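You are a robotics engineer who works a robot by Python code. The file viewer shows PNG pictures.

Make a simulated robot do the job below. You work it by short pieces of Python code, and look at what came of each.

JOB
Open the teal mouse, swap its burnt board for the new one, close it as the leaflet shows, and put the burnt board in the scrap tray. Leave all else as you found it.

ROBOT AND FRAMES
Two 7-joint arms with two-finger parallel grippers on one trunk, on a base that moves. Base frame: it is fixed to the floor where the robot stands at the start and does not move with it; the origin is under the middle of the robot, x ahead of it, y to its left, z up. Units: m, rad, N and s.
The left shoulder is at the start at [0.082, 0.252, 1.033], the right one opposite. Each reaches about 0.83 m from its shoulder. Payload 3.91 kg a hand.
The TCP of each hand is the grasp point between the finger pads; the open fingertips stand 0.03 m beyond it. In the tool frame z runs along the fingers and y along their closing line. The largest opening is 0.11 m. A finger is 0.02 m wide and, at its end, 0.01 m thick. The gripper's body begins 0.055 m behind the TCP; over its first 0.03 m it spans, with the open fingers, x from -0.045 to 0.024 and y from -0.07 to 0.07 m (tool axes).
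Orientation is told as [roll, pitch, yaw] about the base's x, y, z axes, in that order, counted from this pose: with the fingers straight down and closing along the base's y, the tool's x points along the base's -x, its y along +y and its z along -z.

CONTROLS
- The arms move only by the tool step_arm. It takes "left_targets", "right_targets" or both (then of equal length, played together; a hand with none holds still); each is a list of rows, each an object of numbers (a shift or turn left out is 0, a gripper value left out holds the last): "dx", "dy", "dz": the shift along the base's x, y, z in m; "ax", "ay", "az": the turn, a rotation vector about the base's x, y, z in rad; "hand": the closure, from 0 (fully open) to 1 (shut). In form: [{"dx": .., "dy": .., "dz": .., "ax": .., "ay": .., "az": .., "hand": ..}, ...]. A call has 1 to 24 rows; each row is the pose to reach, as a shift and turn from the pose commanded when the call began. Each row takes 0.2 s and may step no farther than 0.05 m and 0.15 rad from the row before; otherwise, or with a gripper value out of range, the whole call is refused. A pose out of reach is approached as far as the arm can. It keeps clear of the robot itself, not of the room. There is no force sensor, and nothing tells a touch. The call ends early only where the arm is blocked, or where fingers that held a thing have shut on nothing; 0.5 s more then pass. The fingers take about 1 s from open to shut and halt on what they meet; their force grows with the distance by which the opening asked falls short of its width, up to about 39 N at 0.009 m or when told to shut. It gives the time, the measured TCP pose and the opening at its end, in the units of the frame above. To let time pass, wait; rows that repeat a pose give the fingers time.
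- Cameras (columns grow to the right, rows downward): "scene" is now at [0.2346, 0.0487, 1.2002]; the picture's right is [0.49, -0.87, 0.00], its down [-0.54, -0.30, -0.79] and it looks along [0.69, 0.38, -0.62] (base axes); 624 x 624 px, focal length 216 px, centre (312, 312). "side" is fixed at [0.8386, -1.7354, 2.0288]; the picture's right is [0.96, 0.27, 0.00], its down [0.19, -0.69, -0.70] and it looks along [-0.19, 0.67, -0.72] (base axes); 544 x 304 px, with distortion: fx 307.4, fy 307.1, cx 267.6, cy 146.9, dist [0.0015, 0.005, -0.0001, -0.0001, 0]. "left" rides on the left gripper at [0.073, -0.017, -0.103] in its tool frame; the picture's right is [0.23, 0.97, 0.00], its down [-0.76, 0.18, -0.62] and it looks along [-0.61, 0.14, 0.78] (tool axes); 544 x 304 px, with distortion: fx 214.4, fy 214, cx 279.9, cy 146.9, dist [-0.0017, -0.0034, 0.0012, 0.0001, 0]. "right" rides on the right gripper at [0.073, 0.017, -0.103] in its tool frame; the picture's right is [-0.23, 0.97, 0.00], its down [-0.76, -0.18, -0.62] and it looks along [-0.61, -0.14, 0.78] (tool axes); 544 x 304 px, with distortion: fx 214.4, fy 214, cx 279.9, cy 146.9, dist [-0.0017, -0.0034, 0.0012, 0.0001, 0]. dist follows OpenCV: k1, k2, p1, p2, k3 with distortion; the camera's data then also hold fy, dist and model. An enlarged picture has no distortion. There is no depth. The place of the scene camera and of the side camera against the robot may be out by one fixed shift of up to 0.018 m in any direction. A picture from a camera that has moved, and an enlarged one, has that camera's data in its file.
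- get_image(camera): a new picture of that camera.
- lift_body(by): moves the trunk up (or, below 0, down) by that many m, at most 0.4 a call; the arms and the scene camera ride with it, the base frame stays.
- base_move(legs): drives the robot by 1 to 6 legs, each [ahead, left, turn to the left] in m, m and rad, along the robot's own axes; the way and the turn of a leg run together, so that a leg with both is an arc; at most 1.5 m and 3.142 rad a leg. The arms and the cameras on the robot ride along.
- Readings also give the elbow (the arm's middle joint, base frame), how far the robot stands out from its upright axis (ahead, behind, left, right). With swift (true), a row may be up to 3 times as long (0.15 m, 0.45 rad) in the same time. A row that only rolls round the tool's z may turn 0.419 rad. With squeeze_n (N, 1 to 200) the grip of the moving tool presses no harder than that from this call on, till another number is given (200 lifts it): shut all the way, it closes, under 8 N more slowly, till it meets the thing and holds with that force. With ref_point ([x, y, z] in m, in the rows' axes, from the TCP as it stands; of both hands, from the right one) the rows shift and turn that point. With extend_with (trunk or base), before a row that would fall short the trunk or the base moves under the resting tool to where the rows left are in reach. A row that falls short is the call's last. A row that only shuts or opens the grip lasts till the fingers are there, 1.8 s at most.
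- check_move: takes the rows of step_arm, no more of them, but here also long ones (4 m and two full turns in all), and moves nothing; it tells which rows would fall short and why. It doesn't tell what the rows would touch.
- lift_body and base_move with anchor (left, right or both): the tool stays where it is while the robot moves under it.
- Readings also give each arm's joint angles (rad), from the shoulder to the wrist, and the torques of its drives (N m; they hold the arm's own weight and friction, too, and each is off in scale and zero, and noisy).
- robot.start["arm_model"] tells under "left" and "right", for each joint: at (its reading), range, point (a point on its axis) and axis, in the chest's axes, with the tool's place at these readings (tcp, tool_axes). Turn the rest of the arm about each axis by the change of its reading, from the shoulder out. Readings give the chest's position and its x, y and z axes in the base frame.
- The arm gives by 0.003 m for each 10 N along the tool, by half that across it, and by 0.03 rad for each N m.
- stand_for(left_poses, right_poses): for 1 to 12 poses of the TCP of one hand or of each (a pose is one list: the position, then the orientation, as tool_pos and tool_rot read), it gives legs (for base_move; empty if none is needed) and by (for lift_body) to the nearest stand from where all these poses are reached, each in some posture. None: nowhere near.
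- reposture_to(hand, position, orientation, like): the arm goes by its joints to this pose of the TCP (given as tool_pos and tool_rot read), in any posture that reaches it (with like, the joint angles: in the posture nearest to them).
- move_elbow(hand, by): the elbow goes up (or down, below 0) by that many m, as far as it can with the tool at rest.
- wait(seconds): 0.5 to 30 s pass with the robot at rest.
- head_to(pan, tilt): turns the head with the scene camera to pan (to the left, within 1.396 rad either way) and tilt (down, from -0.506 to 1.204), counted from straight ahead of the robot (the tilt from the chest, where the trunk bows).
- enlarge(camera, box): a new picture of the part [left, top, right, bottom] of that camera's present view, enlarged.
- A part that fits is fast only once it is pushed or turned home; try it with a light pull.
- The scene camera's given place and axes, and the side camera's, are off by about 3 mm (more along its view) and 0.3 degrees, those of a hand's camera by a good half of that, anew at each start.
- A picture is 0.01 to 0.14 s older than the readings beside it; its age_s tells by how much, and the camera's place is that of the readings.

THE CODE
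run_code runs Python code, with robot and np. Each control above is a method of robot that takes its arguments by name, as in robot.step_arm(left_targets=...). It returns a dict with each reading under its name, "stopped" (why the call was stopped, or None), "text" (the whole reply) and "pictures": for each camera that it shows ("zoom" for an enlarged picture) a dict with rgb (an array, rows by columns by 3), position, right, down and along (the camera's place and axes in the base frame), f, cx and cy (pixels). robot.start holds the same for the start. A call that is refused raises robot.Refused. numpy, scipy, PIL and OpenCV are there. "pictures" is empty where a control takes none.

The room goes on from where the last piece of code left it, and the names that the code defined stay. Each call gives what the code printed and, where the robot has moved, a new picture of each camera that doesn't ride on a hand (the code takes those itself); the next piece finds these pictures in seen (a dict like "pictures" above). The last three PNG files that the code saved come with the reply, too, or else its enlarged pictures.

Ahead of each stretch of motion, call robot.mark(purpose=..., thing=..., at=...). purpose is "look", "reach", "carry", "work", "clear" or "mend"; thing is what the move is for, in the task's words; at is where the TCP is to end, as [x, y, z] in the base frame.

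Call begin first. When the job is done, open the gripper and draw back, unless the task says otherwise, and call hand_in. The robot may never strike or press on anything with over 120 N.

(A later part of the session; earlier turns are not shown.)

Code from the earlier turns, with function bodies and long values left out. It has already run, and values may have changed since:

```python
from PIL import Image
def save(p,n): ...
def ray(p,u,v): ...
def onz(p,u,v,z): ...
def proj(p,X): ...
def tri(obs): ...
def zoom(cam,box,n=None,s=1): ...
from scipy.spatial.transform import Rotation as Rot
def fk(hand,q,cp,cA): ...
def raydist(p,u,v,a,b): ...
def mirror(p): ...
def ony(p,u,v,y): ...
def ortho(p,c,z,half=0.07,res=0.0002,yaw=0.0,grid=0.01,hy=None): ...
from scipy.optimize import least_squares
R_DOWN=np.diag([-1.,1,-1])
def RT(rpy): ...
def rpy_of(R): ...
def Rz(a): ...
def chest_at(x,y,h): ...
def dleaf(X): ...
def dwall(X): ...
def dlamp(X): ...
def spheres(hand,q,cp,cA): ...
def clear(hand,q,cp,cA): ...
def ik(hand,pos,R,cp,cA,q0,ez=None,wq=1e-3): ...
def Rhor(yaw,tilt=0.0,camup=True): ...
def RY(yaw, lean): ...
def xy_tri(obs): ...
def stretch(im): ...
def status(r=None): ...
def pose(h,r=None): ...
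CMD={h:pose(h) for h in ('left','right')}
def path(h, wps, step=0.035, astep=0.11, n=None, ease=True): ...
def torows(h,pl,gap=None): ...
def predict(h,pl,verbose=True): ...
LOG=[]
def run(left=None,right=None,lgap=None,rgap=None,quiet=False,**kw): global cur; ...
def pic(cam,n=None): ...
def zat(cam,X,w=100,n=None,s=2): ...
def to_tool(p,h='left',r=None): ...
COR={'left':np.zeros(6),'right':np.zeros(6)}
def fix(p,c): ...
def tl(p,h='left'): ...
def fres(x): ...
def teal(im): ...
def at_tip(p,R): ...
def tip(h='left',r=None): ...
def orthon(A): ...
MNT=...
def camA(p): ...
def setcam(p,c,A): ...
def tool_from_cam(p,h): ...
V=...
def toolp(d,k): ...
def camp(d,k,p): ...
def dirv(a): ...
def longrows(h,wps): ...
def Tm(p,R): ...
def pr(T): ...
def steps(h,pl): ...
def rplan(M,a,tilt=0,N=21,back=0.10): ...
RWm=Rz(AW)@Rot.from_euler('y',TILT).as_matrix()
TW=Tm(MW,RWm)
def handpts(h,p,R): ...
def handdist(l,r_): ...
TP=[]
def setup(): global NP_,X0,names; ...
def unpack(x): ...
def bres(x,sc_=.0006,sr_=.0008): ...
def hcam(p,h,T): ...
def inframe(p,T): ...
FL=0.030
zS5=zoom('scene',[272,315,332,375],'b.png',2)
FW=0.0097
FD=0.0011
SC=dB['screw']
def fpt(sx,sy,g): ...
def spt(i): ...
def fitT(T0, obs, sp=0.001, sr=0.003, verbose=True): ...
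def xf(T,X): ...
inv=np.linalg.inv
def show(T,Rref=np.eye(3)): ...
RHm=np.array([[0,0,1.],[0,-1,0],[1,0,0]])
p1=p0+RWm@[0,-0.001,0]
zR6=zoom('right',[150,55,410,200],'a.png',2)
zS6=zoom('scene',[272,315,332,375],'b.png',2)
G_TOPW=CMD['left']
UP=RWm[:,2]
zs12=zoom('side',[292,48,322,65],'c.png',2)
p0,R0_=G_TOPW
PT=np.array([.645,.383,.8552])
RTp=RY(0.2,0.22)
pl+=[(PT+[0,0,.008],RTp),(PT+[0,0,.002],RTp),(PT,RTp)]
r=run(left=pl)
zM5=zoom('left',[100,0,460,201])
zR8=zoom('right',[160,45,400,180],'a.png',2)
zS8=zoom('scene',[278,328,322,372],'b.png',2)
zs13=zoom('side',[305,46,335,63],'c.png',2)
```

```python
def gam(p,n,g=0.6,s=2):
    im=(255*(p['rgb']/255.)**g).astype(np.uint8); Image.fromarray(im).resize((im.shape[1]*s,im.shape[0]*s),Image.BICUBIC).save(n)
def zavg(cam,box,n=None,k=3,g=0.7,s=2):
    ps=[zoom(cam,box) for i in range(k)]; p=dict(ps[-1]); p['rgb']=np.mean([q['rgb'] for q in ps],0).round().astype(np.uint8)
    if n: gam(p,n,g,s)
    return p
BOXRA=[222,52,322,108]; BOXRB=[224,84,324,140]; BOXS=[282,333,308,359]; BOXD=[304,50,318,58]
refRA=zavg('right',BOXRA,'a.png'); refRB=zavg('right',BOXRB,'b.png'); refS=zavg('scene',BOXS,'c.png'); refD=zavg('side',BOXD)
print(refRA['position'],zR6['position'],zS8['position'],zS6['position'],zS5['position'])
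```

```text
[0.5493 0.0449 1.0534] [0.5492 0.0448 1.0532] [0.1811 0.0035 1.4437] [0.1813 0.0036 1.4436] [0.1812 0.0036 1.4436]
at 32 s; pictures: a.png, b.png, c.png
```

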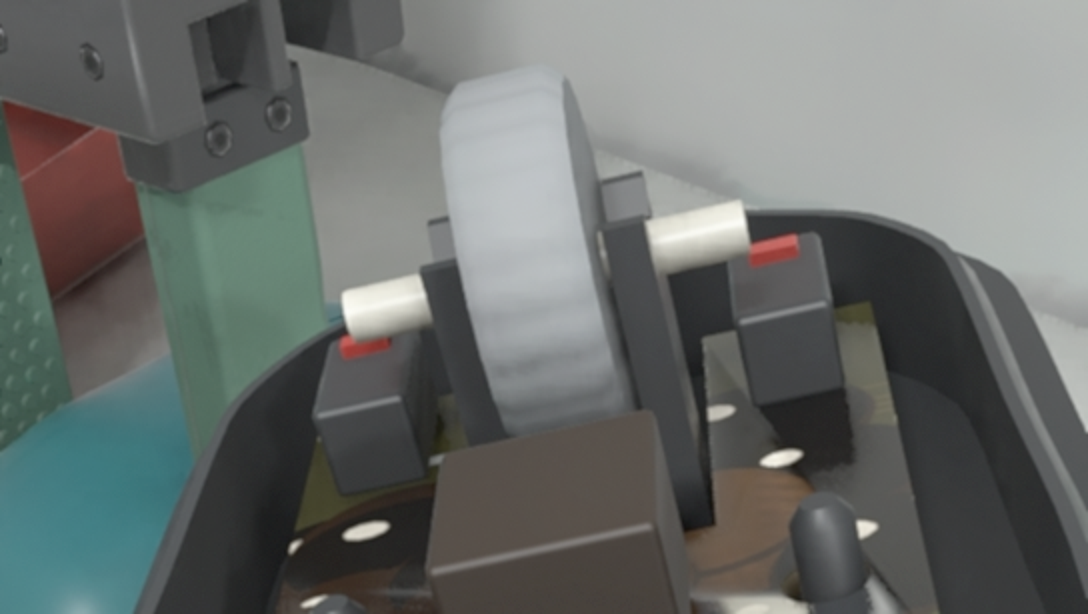

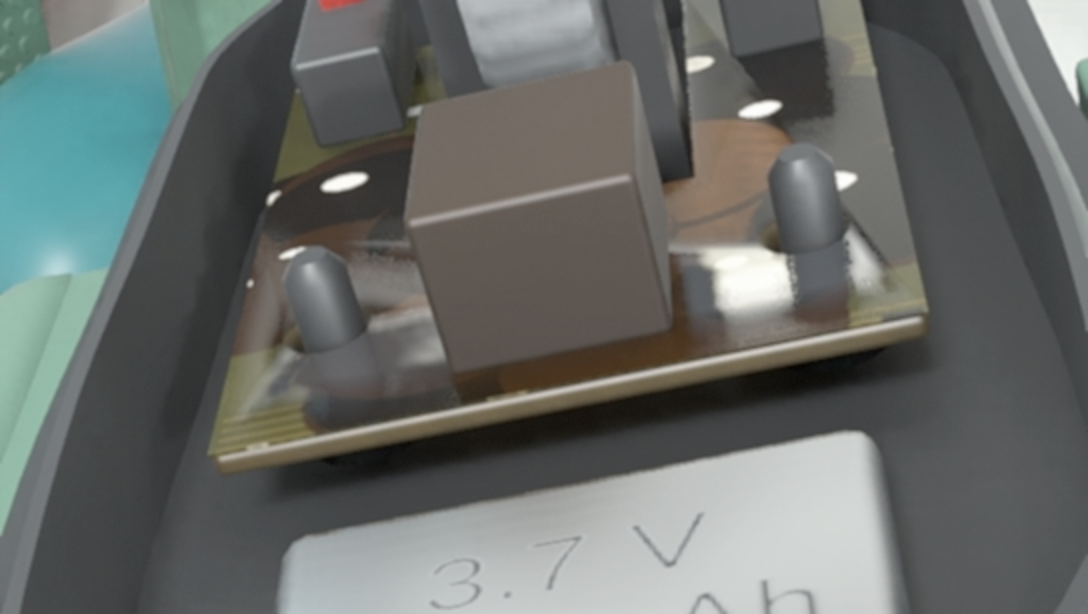

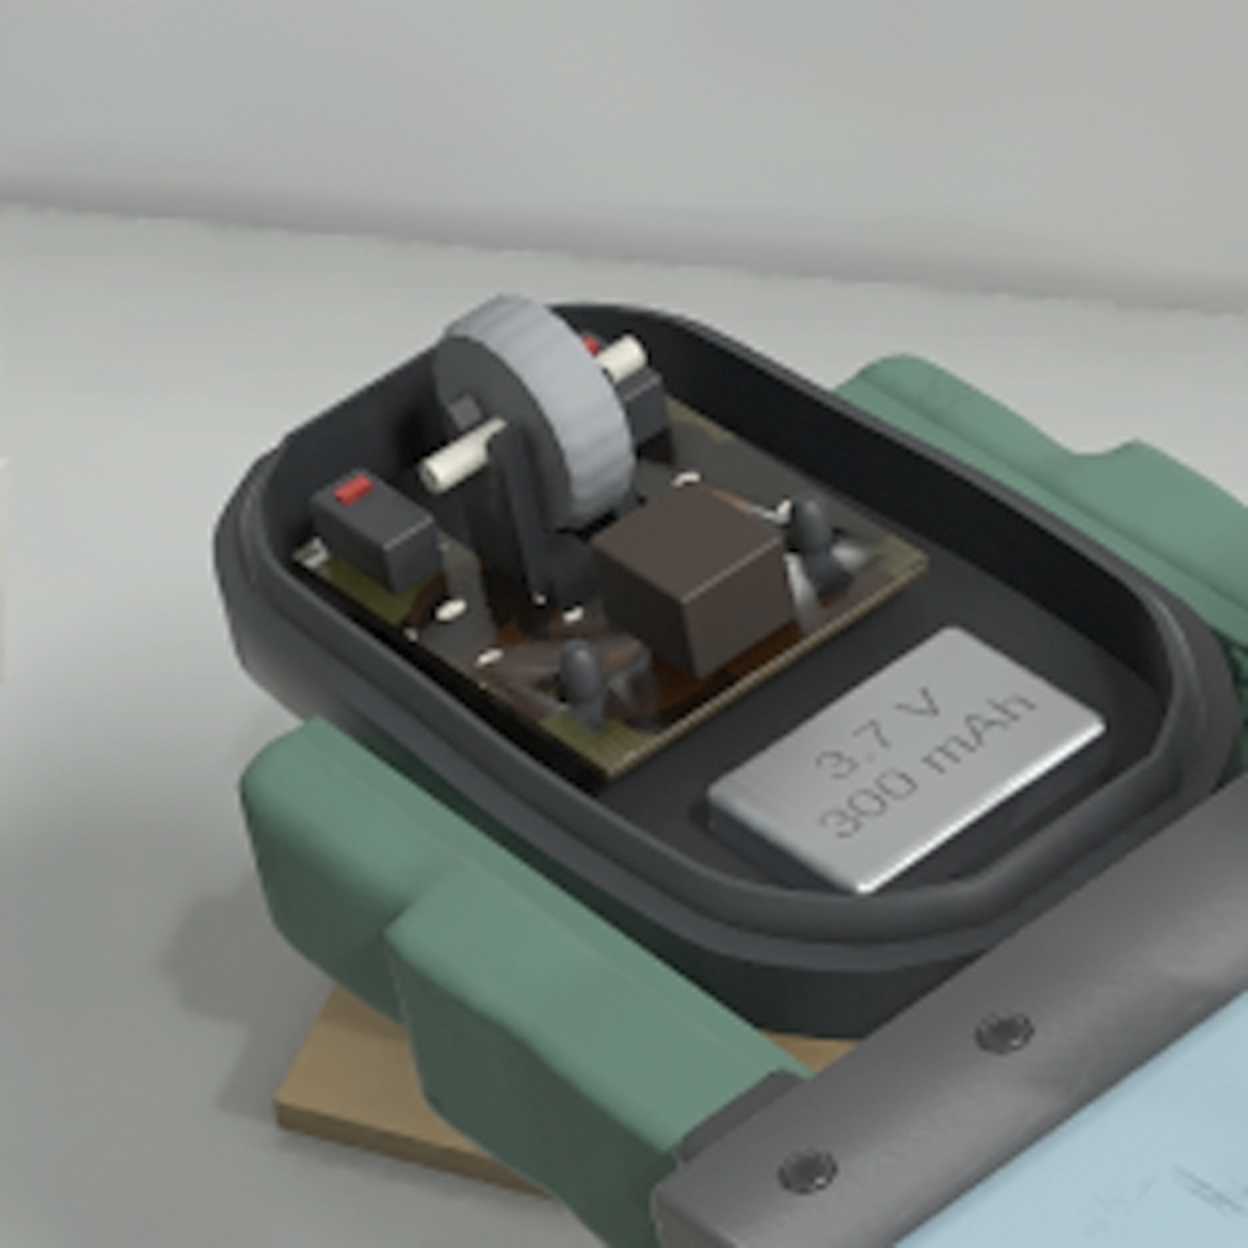

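```python
b=fix(zS8,'scene'); c=fix(zs13,'side'); c2=fix(zs12,'side')
obs=[(b,spt(-2),644,996),(b,spt(-1),819,873),(b,spt(1),1215,592),(b,fpt(1,-1,.0592),213,593),(c2,spt(2),512,362),(c2,spt(1),444,322),(c2,spt(-1),279,229)]
TR8=fitT(Tm(*tool_from_cam(zR8,'right')),obs,sp=0.0007,sr=0.0015)
T_b_r=Tm([-0.0077,0,-0.0036],RHm)   # right tool in the base frame
TB=TR8@inv(T_b_r); print(show(inv(TW)@TB))
def rB(p): return hcam(p,'right',T_b_r)
A_,B_,R8=rB(refRA),rB(refRB),rB(zR8); S_=inframe(fix(refS,'scene'),TB); D_=inframe(c,TB)
PTS={'axle L':[(A_,345,316),(S_,431,478)],'axle R':[(A_,747,226),(S_,640,348),(D_,316,295)],
'cube rl':[(B_,408,222),(S_,682,601)],'cube rr':[(B_,631,178),(S_,780,540),(D_,192,320)],'cube fl':[(B_,423,102),(S_,591,541)],'cube fr':[(B_,629,61),(S_,688,483)],
'cube rl b':[(B_,455,373),(S_,699,675)],'cube rr b':[(B_,671,328),(S_,794,614)],
'board rl':[(B_,210,458),(S_,604,769)],'board rr':[(B_,926,315),(S_,927,560)],'pin L':[(B_,313,256),(S_,579,648)],'pin R':[(B_,800,153),(S_,810,505)],
'red L':[(A_,365,345),(S_,352,487)],'fork L rear top':[(A_,421,267),(S_,492,440)],'fork L front top':[(A_,429,222),(S_,447,406)],'bat rl':[(R8,397,521),(S_,862,890)],'bat rr':[(R8,667,473),(S_,1103,727)]}
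BP={}
for k,o in PTS.items():
    X,e=tri([(p,u/2,v/2) for p,u,v in o]); BP[k]=X; print(k,(X*1000).round(1),e)
gam(refD,'a.png'); gam(zM5,'b.png',1)
```

```text
res [ 0.4  0.2  0.2  0.2  1.6  0.7 -1.6  0.2  0.7  0.   0.4  0.2  1.8 -1.4
  0.9 -2.   0.8 -1.3 -0.5 -0.6] sd mm/mrad [0.13 0.11 0.13 1.05 1.16 1.27]
pos mm [-1.07 -1.74 -1.47] rot mrad [-7.1  2.8 -3.9]
axle L [24.7 12.5 21.2] [0.0, 0.0]
axle R [ 24.8 -12.1  21.2] [0.0001, 0.0001, 0.0]
cube rl [-4.   6.2 17.7] [0.0, 0.0]
cube rr [-4.6 -5.1 17.3] [0.0006, 0.0005, 0.0009]
cube fl [ 9.4  6.3 17.9] [0.0002, 0.0002]
cube fr [ 9.8 -5.3 17.4] [0.0003, 0.0003]
cube rl b [-4.   6.1  8.8] [0.0002, 0.0002]
cube rr b [-3.3 -5.5  8.3] [0.0, 0.0]
board rl [-7.2 19.5  8.5] [0.0001, 0.0001]
board rr [ -6.5 -18.6   7.9] [0.0, 0.0]
pin L [ 3.2 13.4 13.3] [0.0002, 0.0002]
pin R [  3.1 -13.5  13.1] [0.0004, 0.0004]
red L [36.9 14.3 14.9] [0.0002, 0.0002]
fork L rear top [22.   6.9 23.8] [0.0002, 0.0002]
fork L front top [29.1  6.8 24. ] [0.0001, 0.0001]
bat rl [-36.4  13.7   7.1] [0.0, 0.0]
bat rr [-35.8 -14.5   6.6] [0.0001, 0.0001]
at 32 s; pictures: a.png, b.png
```

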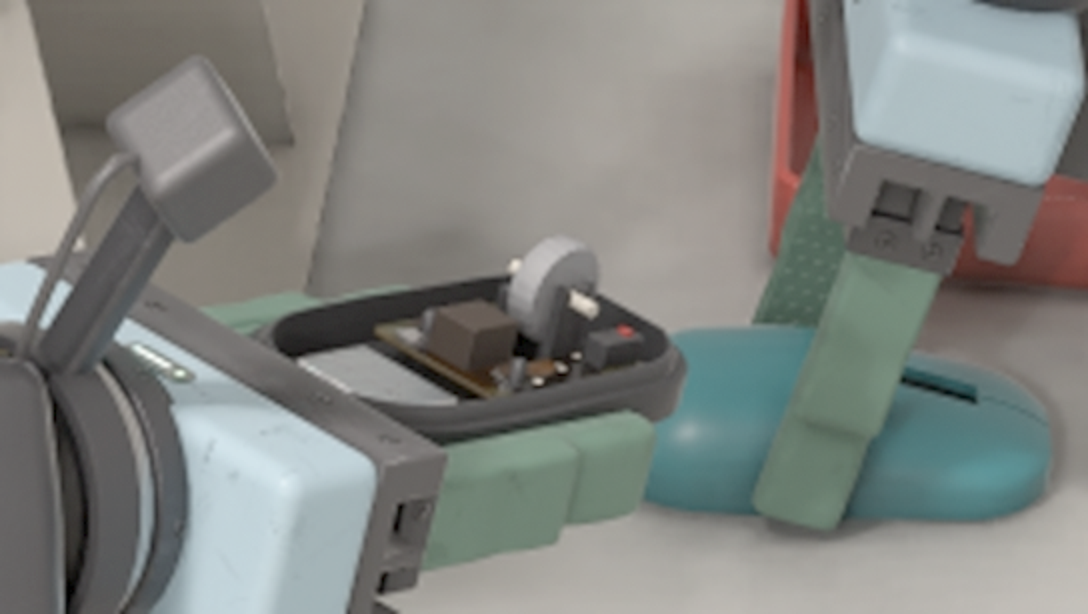

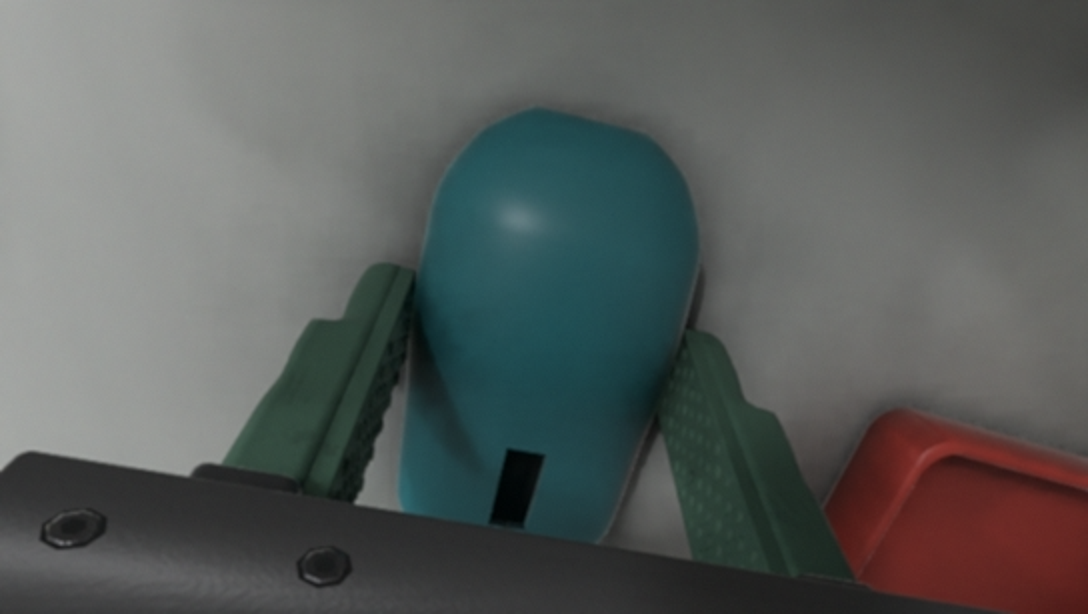

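```python
G_TOP=CMD['left']
def inB(x,y,z,lean=0.0,T=None):
    T=TB if T is None else T
    R=T[:3,:3]@RY(0,lean); return (xf(T,np.array([x,y,z])/1000)-FL*R[:,2],R)
p0,R0_=CMD['left']
robot.mark(purpose='clear',thing='top shell of the teal mouse',at=p0.tolist())
r=run(left=[(p0,R0_)],lgap=0.072,quiet=True)
zM6=zoom('left',[100,0,460,201])
tg=inB(25,0.2,40)
pl=path('left',[(p0+[0,-.002,.05],R0_),([.64,.3,.99],RY(.45,.22)),inB(27,10,62),tg],step=0.03)
predict('left',pl); print(steps('left',pl))
gaps=[0.072]*3+list(np.linspace(0.06,0.018,5))+[0.018]*(len(pl)-8)
robot.mark(purpose='reach',thing='wheel of the teal mouse',at=tg[0].tolist())
r=run(left=pl,lgap=gaps); ST8=LOG[-1]
zL9=zavg('left',[190,45,370,146],'a.png'); zR9=zavg('right',[200,10,340,88],'b.png'); zS9=zavg('scene',[266,298,326,358],'c.png')
```

```text
["left joints allow a turn about the tool's z of: [0.175, -5.934]"]
left rows 13 min clear [0.035 0.034 0.455] err 0.0 q end [ 1.89  0.97 -1.98  1.61 -1.27  1.26 -1.35] elbow [0.426 0.412 1.288]
(np.float64(0.032163262783903926), 0.0970722361937227)
left pos [0.6147 0.1643 1.0278] err mm [ 2.1 -0.3  0.5] rot [-0.006, 0.201, 0.941] rerr [ 0.003  0.    -0.005] gap 0.018 
   q [1.918, 0.958, -2.019, 1.606, -1.25, 1.244, -1.363] elbow [0.4262, 0.4107, 1.2935] clear [0.067 0.095 0.455] 
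   tau [21.65, -3.33, 8.86, -2.41, 0.19, -0.16, -0.26] chest [0.0585, -0.0105, 1.2611]
["left joints allow a turn about the tool's z of: [1.571, -4.538]"]
at 35 s; pictures: scene, side, a.png, b.png, c.png
```

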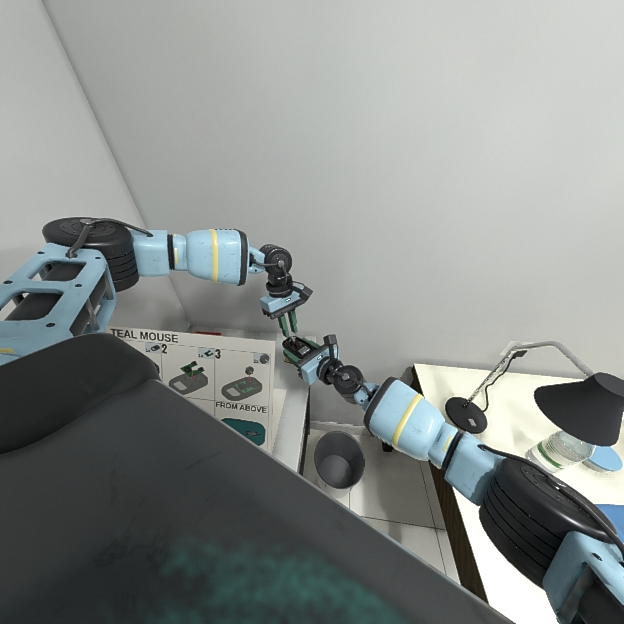

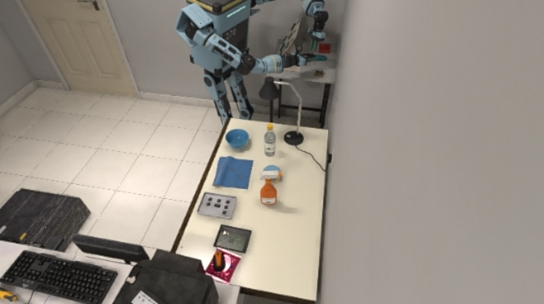

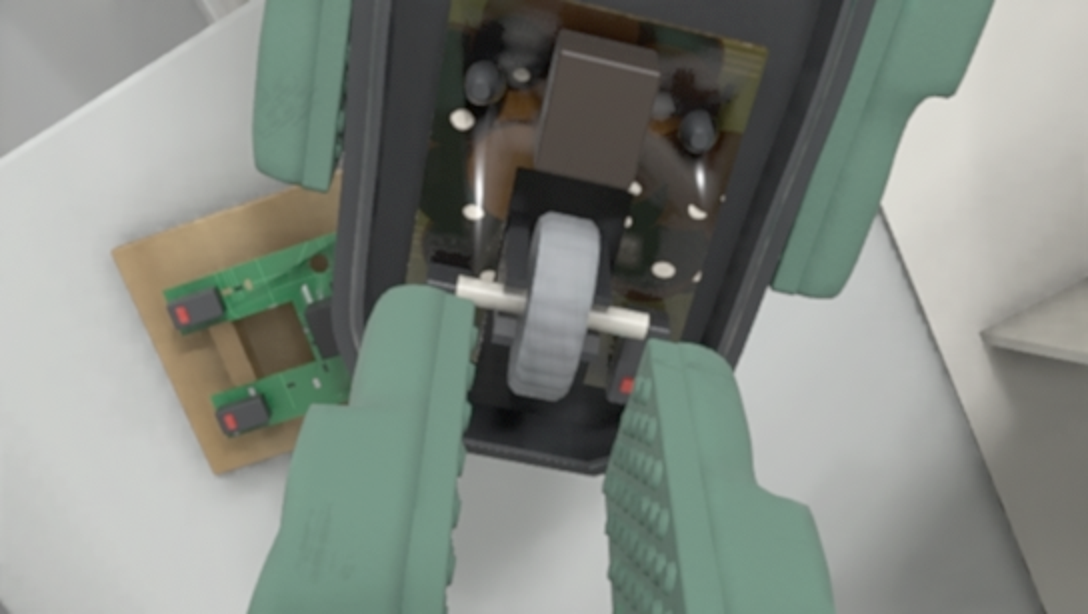

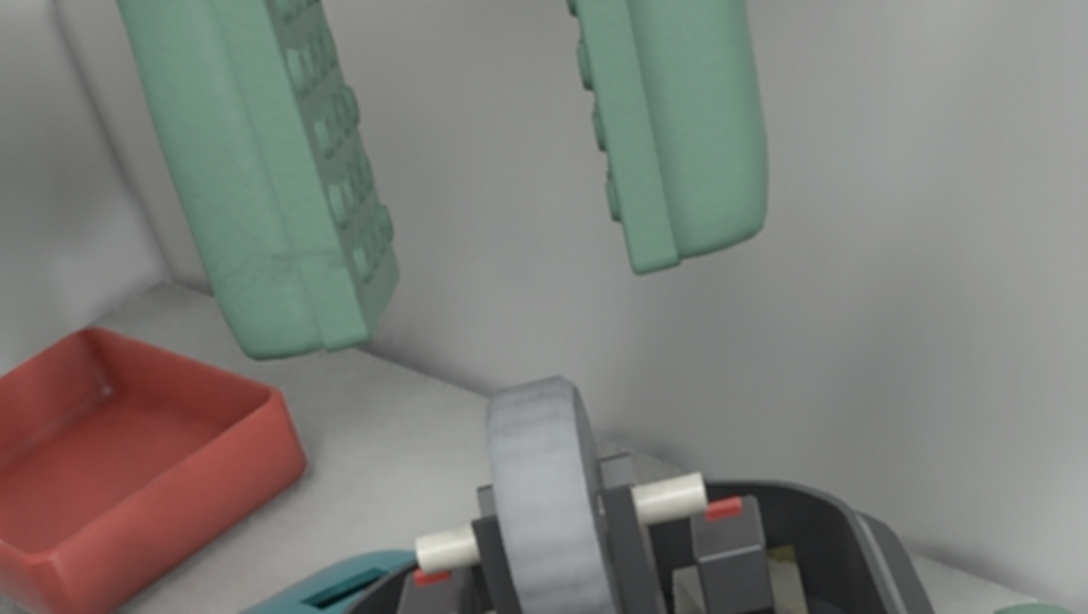

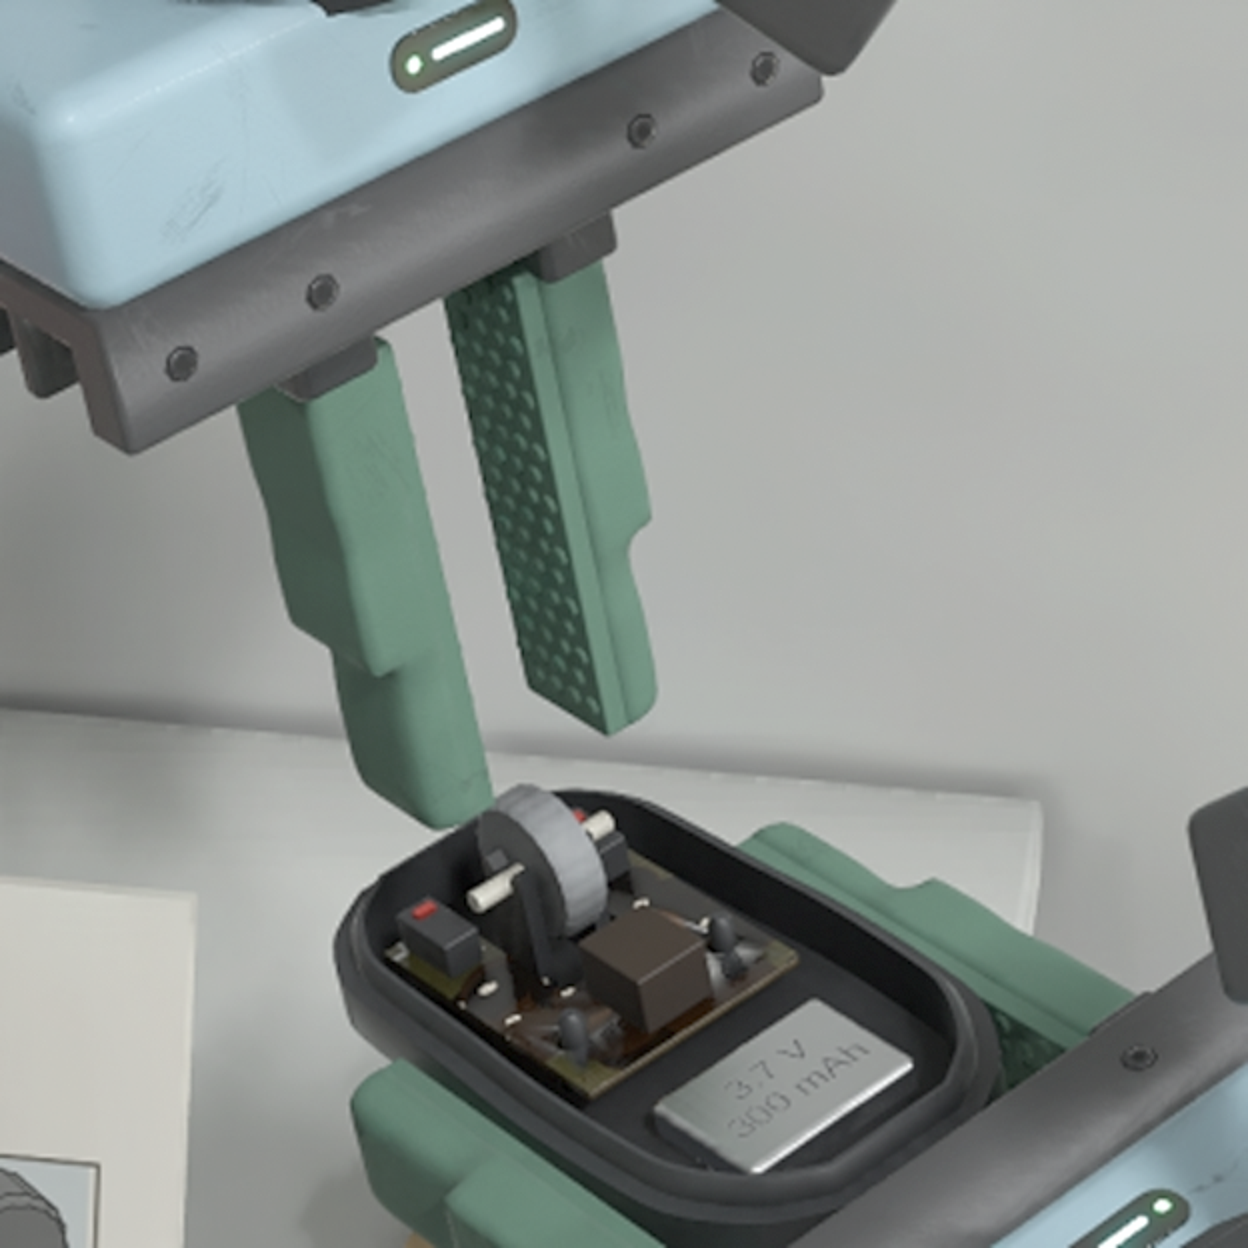

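```python
def dT(x): return Tm(x[:3],Rot.from_rotvec(x[3:6]).as_matrix())
def left_prior(pL,pR,st):
    out=[]
    for h,p in (('left',pL),('right',pR)):
        t,R=tool_from_cam(p,h); t2,R2=pose(h,st); out.append(Tm(0.6*t+0.4*t2,orthon(0.6*R+0.4*R2)))
    Tb=out[1]@inv(T_b_r); return inv(Tb)@out[0]
# local bundle in the base frame
LB_pts={k:[('R' if p is not S_ and p is not D_ else ('S8' if p is S_ else 'D'),p,u,v) for p,u,v in o if not (k=='cube rr' and p is D_)] for k,o in PTS.items()}
for k,u,v in [('axle L',648,326),('axle R',457,288),('cube rl',659,74),('cube rr',552,52),('cube fl',635,187),('cube fr',534,168),('cube rl b',657,51),('cube rr b',559,30),('board rl',770,46),('pin L',699,138),('pin R',480,90)]: LB_pts[k].append(('L9',zL9,u,v))
S9_=inframe(fix(zS9,'scene'),TB)
for k,u,v in [('axle L',476,903),('cube rl',633,981),('cube rr',696,942),('bat rl',752,1170),('bat rr',911,1065),('red L',424,910)]: LB_pts[k].append(('S9',S9_,u,v))
LB_tool=[('L9','L9',zL9,('f',1,-1,.018),474,304),('L9','L9',zL9,('f',1,1,.018),647,340),('L9','R',zR9,('f',1,1,.018),369,343),('L9','R',zR9,('f',1,-1,.018),635,275),('L9','R',zR9,('f',-1,1,.018),400,272),
('L9','S9',S9_,('f',1,-1,.018),607,735),('L9','S9',S9_,('f',-1,-1,.018),528,686),('L9','S9',S9_,('s',2),180,363),('L9','S9',S9_,('s',1),321,292),('L9','S9',S9_,('s',-1),641,131),('L9','S9',S9_,('s',-2),764,68),
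('R','L9',zL9,('f',1,1,.0592),329,192),('R','L9',zL9,('f',1,-1,.0592),772,290),('R','R',zR8,('f',1,1,.0592),738,205),('R','S9',S9_,('s',1),1138,1057),('R','S9',S9_,('f',1,-1,.0592),402,1060),('R','S8',S_,('f',1,-1,.0592),320,714),('R','S8',S_,('s',-1),1004,1032),('R','S8',S_,('s',-2),808,1171)]
for a,b,p,kind,ar,u,v in TP:
    if a==b: h='L9' if V[a][0]=='left' else 'R'; LB_tool.append((h,h,p,('f',*ar[:3]) if kind=='f' else ('s',ar),u*2,v*2))
TL9_0=left_prior(zL9,zR9,ST8); keys=list(LB_pts)
def lb(x):
    cl=COR['left']+x[0:6]; cr=COR['right']+x[6:12]; TL=TL9_0@dT(x[12:18]); fg=x[24:27]; scw=SC+x[27:31]; cache={}
    def cam(k,p):
        if (k,id(p)) not in cache:
            if k=='R': q=fix(setcam(p,xf(T_b_r,MNT['right'][0]),T_b_r[:3,:3]@MNT['right'][1]),cr)
            elif k=='L9': q=fix(setcam(p,xf(TL,MNT['left'][0]),TL[:3,:3]@MNT['left'][1]),cl)
            elif k=='D': q=p
            else: q={**p,'position':p['position']+(x[18:21] if k=='S8' else x[21:24])}
            cache[(k,id(p))]=q
        return cache[(k,id(p))]
    e=[]
    for i,k in enumerate(keys):
        for c,p,u,v in LB_pts[k]: e+=list((proj(cam(c,p),BP[k]+x[31+3*i:34+3*i])[0]*2-[u,v])/1.5)
    for a,c,p,w,u,v in LB_tool:
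        X=np.array([w[1]*(FW+fg[1]),w[2]*(w[3]/2+FD+fg[2]),FL+fg[0]]) if w[0]=='f' else np.array([scw[0],np.sign(w[1])*scw[abs(w[1])],scw[3]])
        e+=list((proj(cam(c,p),xf(TL if a=='L9' else T_b_r,X))[0]*2-[u,v])/1.3)
    return np.r_[e,x[:3]/.001,x[3:6]/.002,x[6:9]/.001,x[9:12]/.002,x[12:15]/.001,x[15:18]/.002,x[18:21]/.001,(x[21:24]-x[18:21])/.0004,fg/.0005,x[27:31]/.0007]
s=least_squares(lb,np.zeros(31+3*len(keys)),x_scale=1e-3,method='lm'); x=s.x
print(s.cost*2,len(s.fun)-len(x),np.abs(s.fun).max()); print(x[:31]*1000)
for i,k in enumerate(keys): print(k,((BP[k]+x[31+3*i:34+3*i])*1000).round(1))
TL9=TL9_0@dT(x[12:18]); TIP=Tm([0,0,FL+x[24]],np.eye(3))
print('prior tip',show(TL9_0@TIP,R_DOWN)); print('tip',show(TL9@TIP,R_DOWN))
```

```text
202.26109592071603 131 5.242445602540708
[ 0.257   0.0499  0.3502  0.6939 -1.7998  0.6774 -0.0514  0.0864  0.2935
  0.4717  0.0265  0.778  -0.144  -0.7232  0.9957 -0.2999 -0.4641  2.7007
  0.0807 -0.1093 -0.0915  0.0113 -0.0804 -0.5813  0.0485 -0.054  -0.145
  0.0268 -0.0998 -0.1734  0.0439]
axle L [24.6 12.5 21.2]
axle R [ 24.9 -12.   21. ]
cube rl [-4.   6.2 17.6]
cube rr [-3.5 -5.4 17.2]
cube fl [ 9.1  6.3 18.1]
cube fr [ 9.6 -5.3 17.5]
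cube rl b [-4.3  6.2  8.8]
cube rr b [-3.8 -5.5  8.5]
board rl [-7.6 19.5  8.6]
board rr [ -6.8 -18.6   8. ]
pin L [ 3.1 13.4 13.3]
pin R [  3.3 -13.6  13.1]
red L [36.7 14.2 14.9]
fork L rear top [21.9  6.8 23.8]
fork L front top [29.   6.8 24. ]
bat rl [-36.4  13.7   7.2]
bat rr [-36.1 -14.4   6.8]
prior tip pos mm [27.27  0.2  40.94] rot mrad [ 0.7  0.4 -7.2]
tip pos mm [27.43 -0.51 39.95] rot mrad [ 1.  -0.  -9.9]
at 35 s; pictures: none, as the robot has not moved
```

```python
COR['left']=COR['left']+x[0:6]; COR['right']=COR['right']+x[6:12]; FL+=x[24]; FW+=x[25]; FD+=x[26]; SC=SC+x[27:31]
TC=Tm([0,0,0],Rot.from_rotvec([0.009,0,0.009]).as_matrix()); TC[1,3]=0.0001
BP={k:xf(inv(TC),BP[k]+x[31+3*i:34+3*i]) for i,k in enumerate(keys)}
T_b_r=inv(TC)@T_b_r; TB=TB@TC; TL9=inv(TC)@TL9
for k in BP: print(k,(BP[k]*1000).round(1))
def tipT(x,y,z,lean=0): return Tm(np.array([x,y,z])/1000,RY(0,lean))@inv(TIP)
def cmd_for(Tdes,Tact):
    p0,R0=CMD['left']; Rb=TB[:3,:3]
    return p0+Rb@(Tdes[:3,3]-Tact[:3,3]), orthon(Rb@Tdes[:3,:3]@Tact[:3,:3].T@Rb.T@R0)
tg=cmd_for(tipT(24.8,0,26.0),TL9)
robot.mark(purpose='reach',thing='wheel of the teal mouse',at=tg[0].tolist())
r=run(left=path('left',[tg],n=4),lgap=0.014); ST9=LOG[-1]
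BOXL=[200,60,360,150]; BOXR=[205,35,335,108]; BOXS2=[272,312,318,358]
def look3():
    global vL,vR,vS
    vL=zavg('left',BOXL,'a.png',k=2); vR=zavg('right',BOXR,'b.png',k=2); vS=zavg('scene',BOXS2,'c.png',k=2)
look3()
```

```text
axle L [24.7 12.3 21.1]
axle R [ 24.8 -12.2  21.1]
cube rl [-3.9  6.3 17.6]
cube rr [-3.6 -5.3 17.2]
cube fl [ 9.2  6.3 18. ]
cube fr [ 9.6 -5.4 17.6]
cube rl b [-4.2  6.2  8.8]
cube rr b [-3.8 -5.5  8.6]
board rl [-7.4 19.5  8.4]
board rr [ -6.9 -18.5   8.2]
pin L [ 3.2 13.4 13.2]
pin R [  3.2 -13.6  13.3]
red L [36.8 14.  14.8]
fork L rear top [22.   6.7 23.8]
fork L front top [29.1  6.6 24. ]
bat rl [-36.2  14.    7. ]
bat rr [-36.2 -14.1   6.9]
left pos [0.6097 0.1589 1.0124] err mm [ 0.5 -1.5 -1.8] rot [0.005, 0.2, 0.961] rerr [ 0.003 -0.001 -0.004] gap 0.0144 
   q [1.89, 0.944, -2.025, 1.611, -1.26, 1.22, -1.328] elbow [0.4291, 0.404, 1.2862] clear [0.06  0.099 0.447] 
   tau [23.06, -2.09, 8.73, -2.23, 0.17, 0.0, -0.25] chest [0.0584, -0.0105, 1.2611]
["left joints allow a turn about the tool's z of: [1.571, -4.363]"]
at 37 s; pictures: scene, side, a.png, b.png, c.png
```

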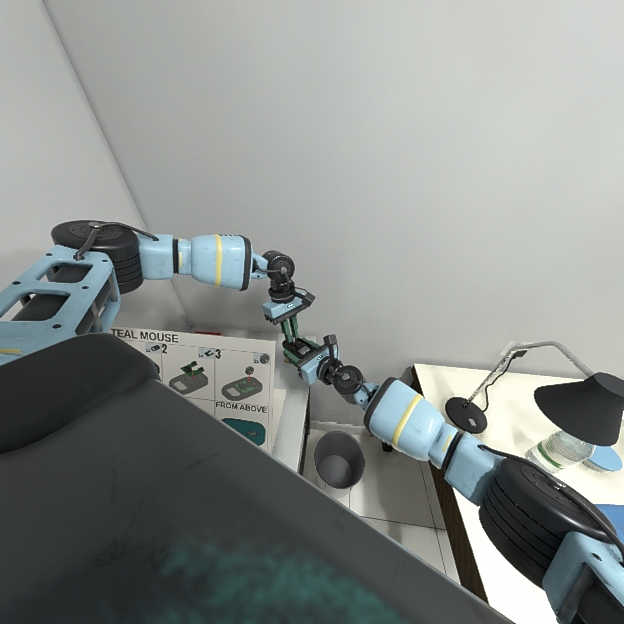

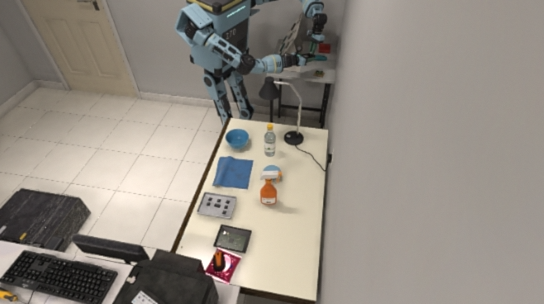

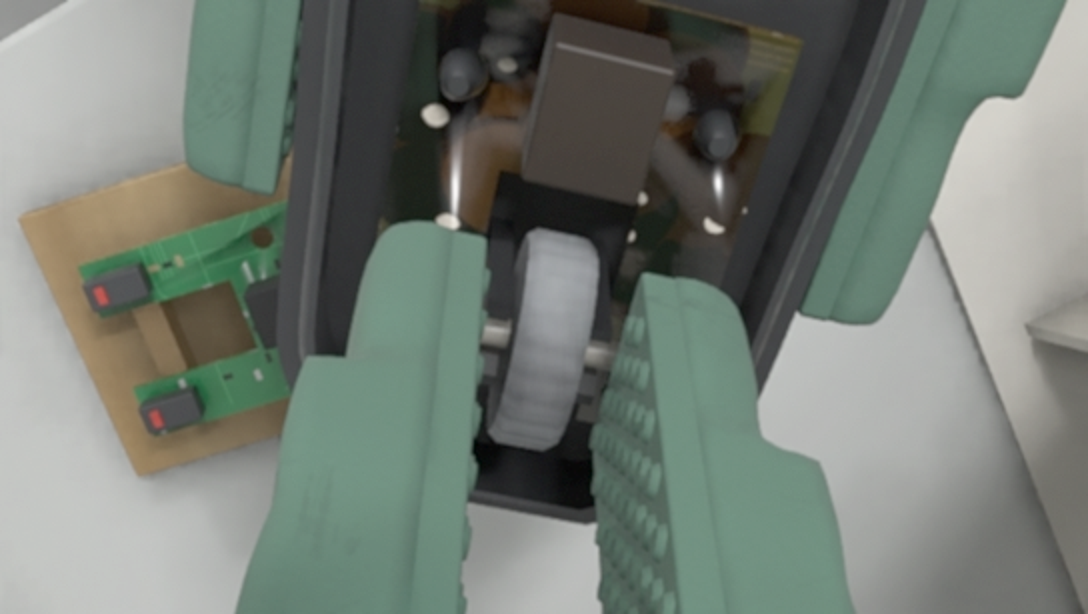

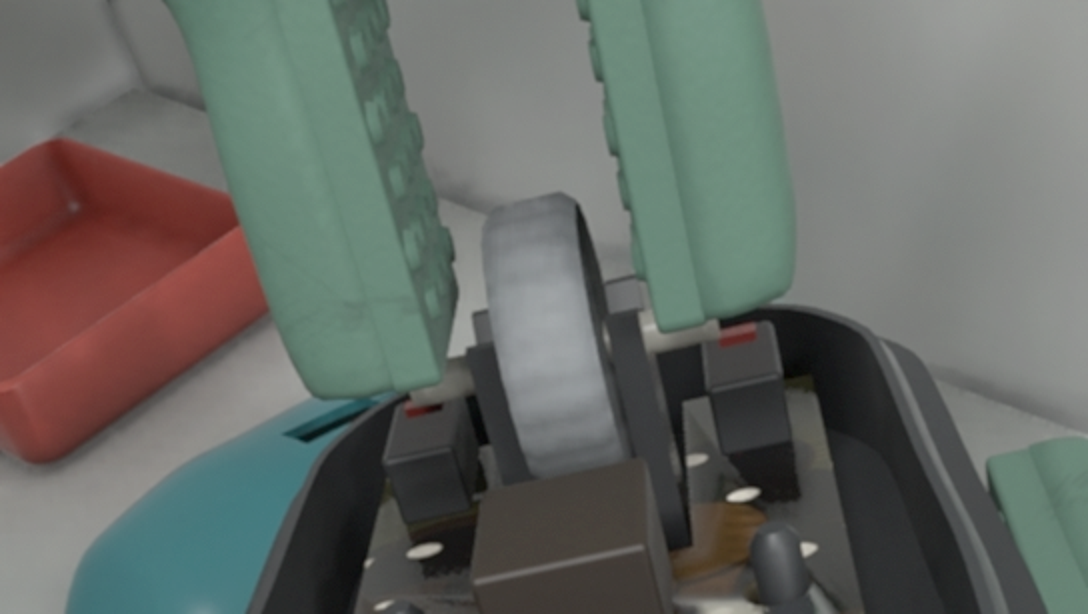

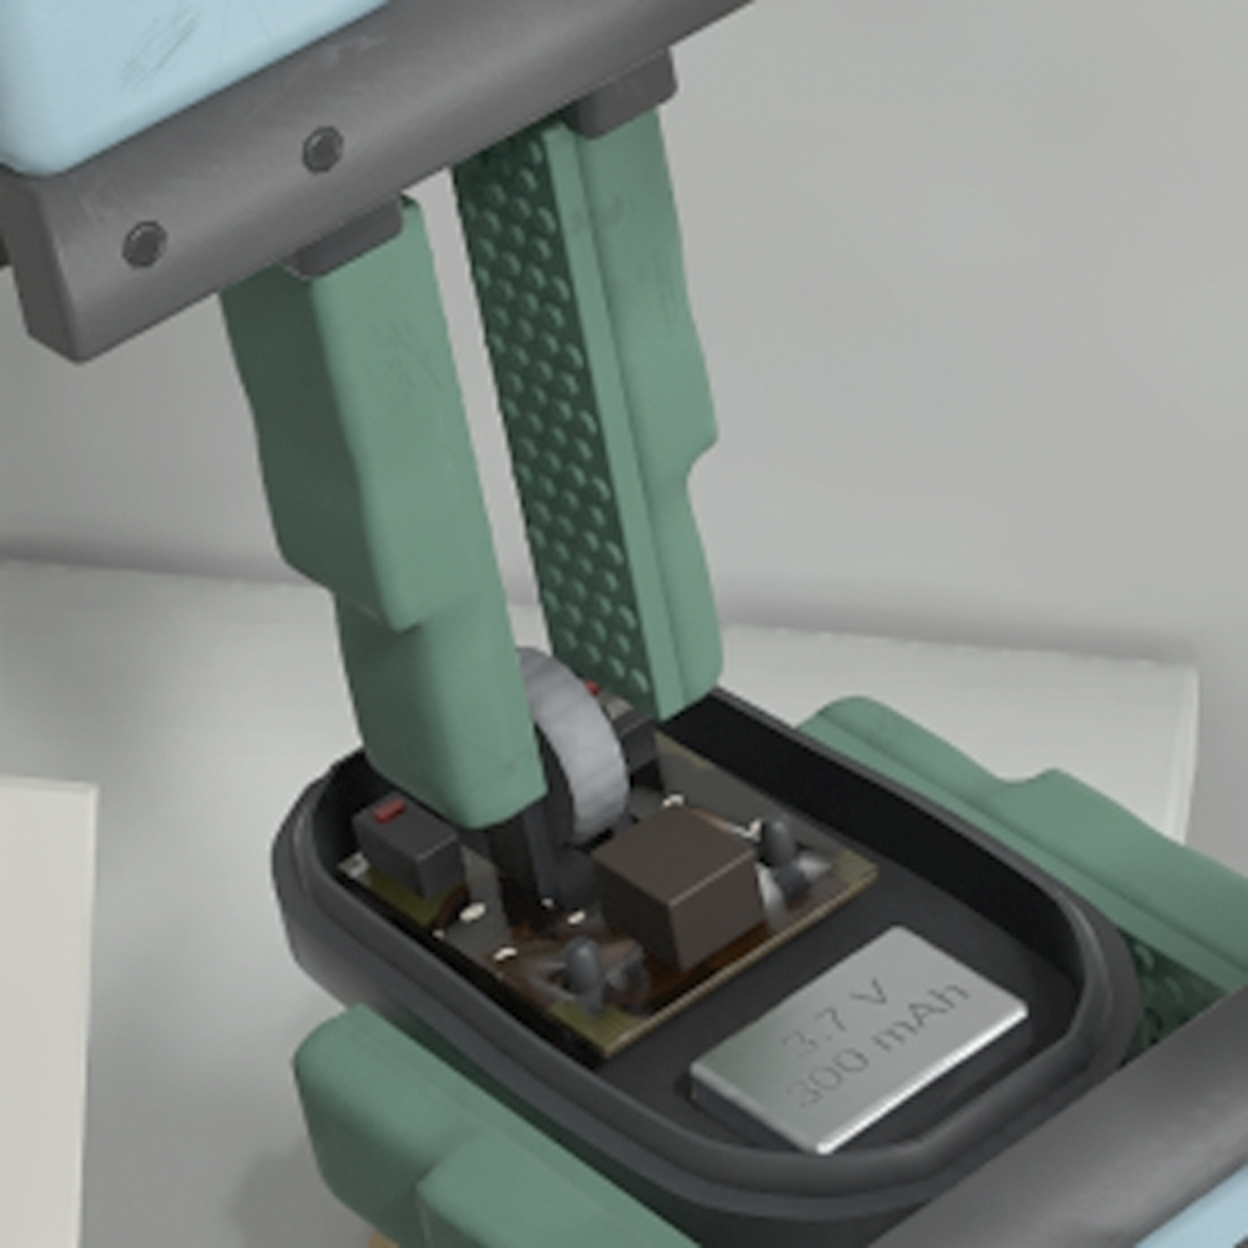

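```python
def fitL(Lobs,Robs,g,st=None,verbose=True):
    st=st or LOG[-1]; pR=rB(vR); obs=[(pR,fpt(sx,sy,g),u,v) for sx,sy,u,v in Robs]
    for X,u,v in Lobs:
        X=BP[X] if isinstance(X,str) else X
        obs.append(lambda T,X=X,u=u,v=v:(proj(hcam(vL,'left',T),X)[0]*2-[u,v])/1.5)
    T=fitT(left_prior(vL,vR,st),obs,sr=0.002,verbose=verbose); print('tip',show(T@TIP,R_DOWN)); return T
BP['rf R']=xf(T_b_r,fpt(1,1,.0592)); BP['rf L']=xf(T_b_r,fpt(1,-1,.0592))
TL10=fitL([('cube rl',675,72),('cube rr',546,43),('board rl',804,41),('pin L',716,142),('pin R',459,79),('rf R',275,194),('rf L',802,313)],[(1,1,440,382),(1,-1,658,333)],.0144)
```

```text
res [-2.2  0.7  1.8 -0.5 -1.   0.2  5.3  1.8 -0.1 -1.9  1.   0.8 -1.8  1.3
 -3.  -1.8 -0.5 -0.6 -1.2 -0.9 -1.   0.8  0.5  1.1] sd mm/mrad [0.1  0.08 0.08 1.78 1.92 1.6 ]
tip pos mm [23.39 -0.09 24.72] rot mrad [-1.7  0.1  3. ]
at 37 s; pictures: none, as the robot has not moved
```

```python
G_WHEELW=CMD['left']; p0,R0_=CMD['left']; UP=TB[:3,2]
robot.mark(purpose='reach',thing='wheel of the teal mouse',at=p0.tolist())
r=run(left=[(p0,R0_)],lgap=0.0,squeeze_n=25)
wL0=zavg('left',BOXL,k=2); wR0=zavg('right',BOXR,k=2); wS0=zavg('scene',BOXS2,k=2)
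if 0.005<r['left_finger_gap']<0.0085:
    robot.mark(purpose='work',thing='wheel of the teal mouse',at=(p0+.009*UP).tolist())
    r=run(left=path('left',[(p0+.009*UP,None)],n=5,ease=False))
look3()
```

```text
left pos [0.6099 0.159  1.0127] err mm [ 0.7 -1.4 -1.5] rot [0.005, 0.202, 0.961] rerr [ 0.001  0.    -0.004] gap 0.0059 
   q [1.89, 0.944, -2.025, 1.611, -1.26, 1.222, -1.33] elbow [0.4291, 0.404, 1.2862] clear [0.06  0.099 0.447] 
   tau [22.71, -1.89, 8.66, -2.16, 0.16, -0.1, -0.21] chest [0.0584, -0.0105, 1.2611]
["left joints allow a turn about the tool's z of: [1.571, -4.363]"]
left pos [0.6106 0.162  1.0215] err mm [ 0.3  0.1 -1.5] rot [0.005, 0.202, 0.961] rerr [ 0.001  0.    -0.004] gap 0.0059 
   q [1.904, 0.949, -2.016, 1.611, -1.255, 1.241, -1.332] elbow [0.4299, 0.4093, 1.2895] clear [0.062 0.098 0.449] 
   tau [23.14, -2.7, 8.74, -2.03, 0.17, -0.06, -0.17] chest [0.0584, -0.0105, 1.2612]
["left joints allow a turn about the tool's z of: [1.571, -4.363]"]
at 38 s; pictures: scene, side, a.png, b.png, c.png
```

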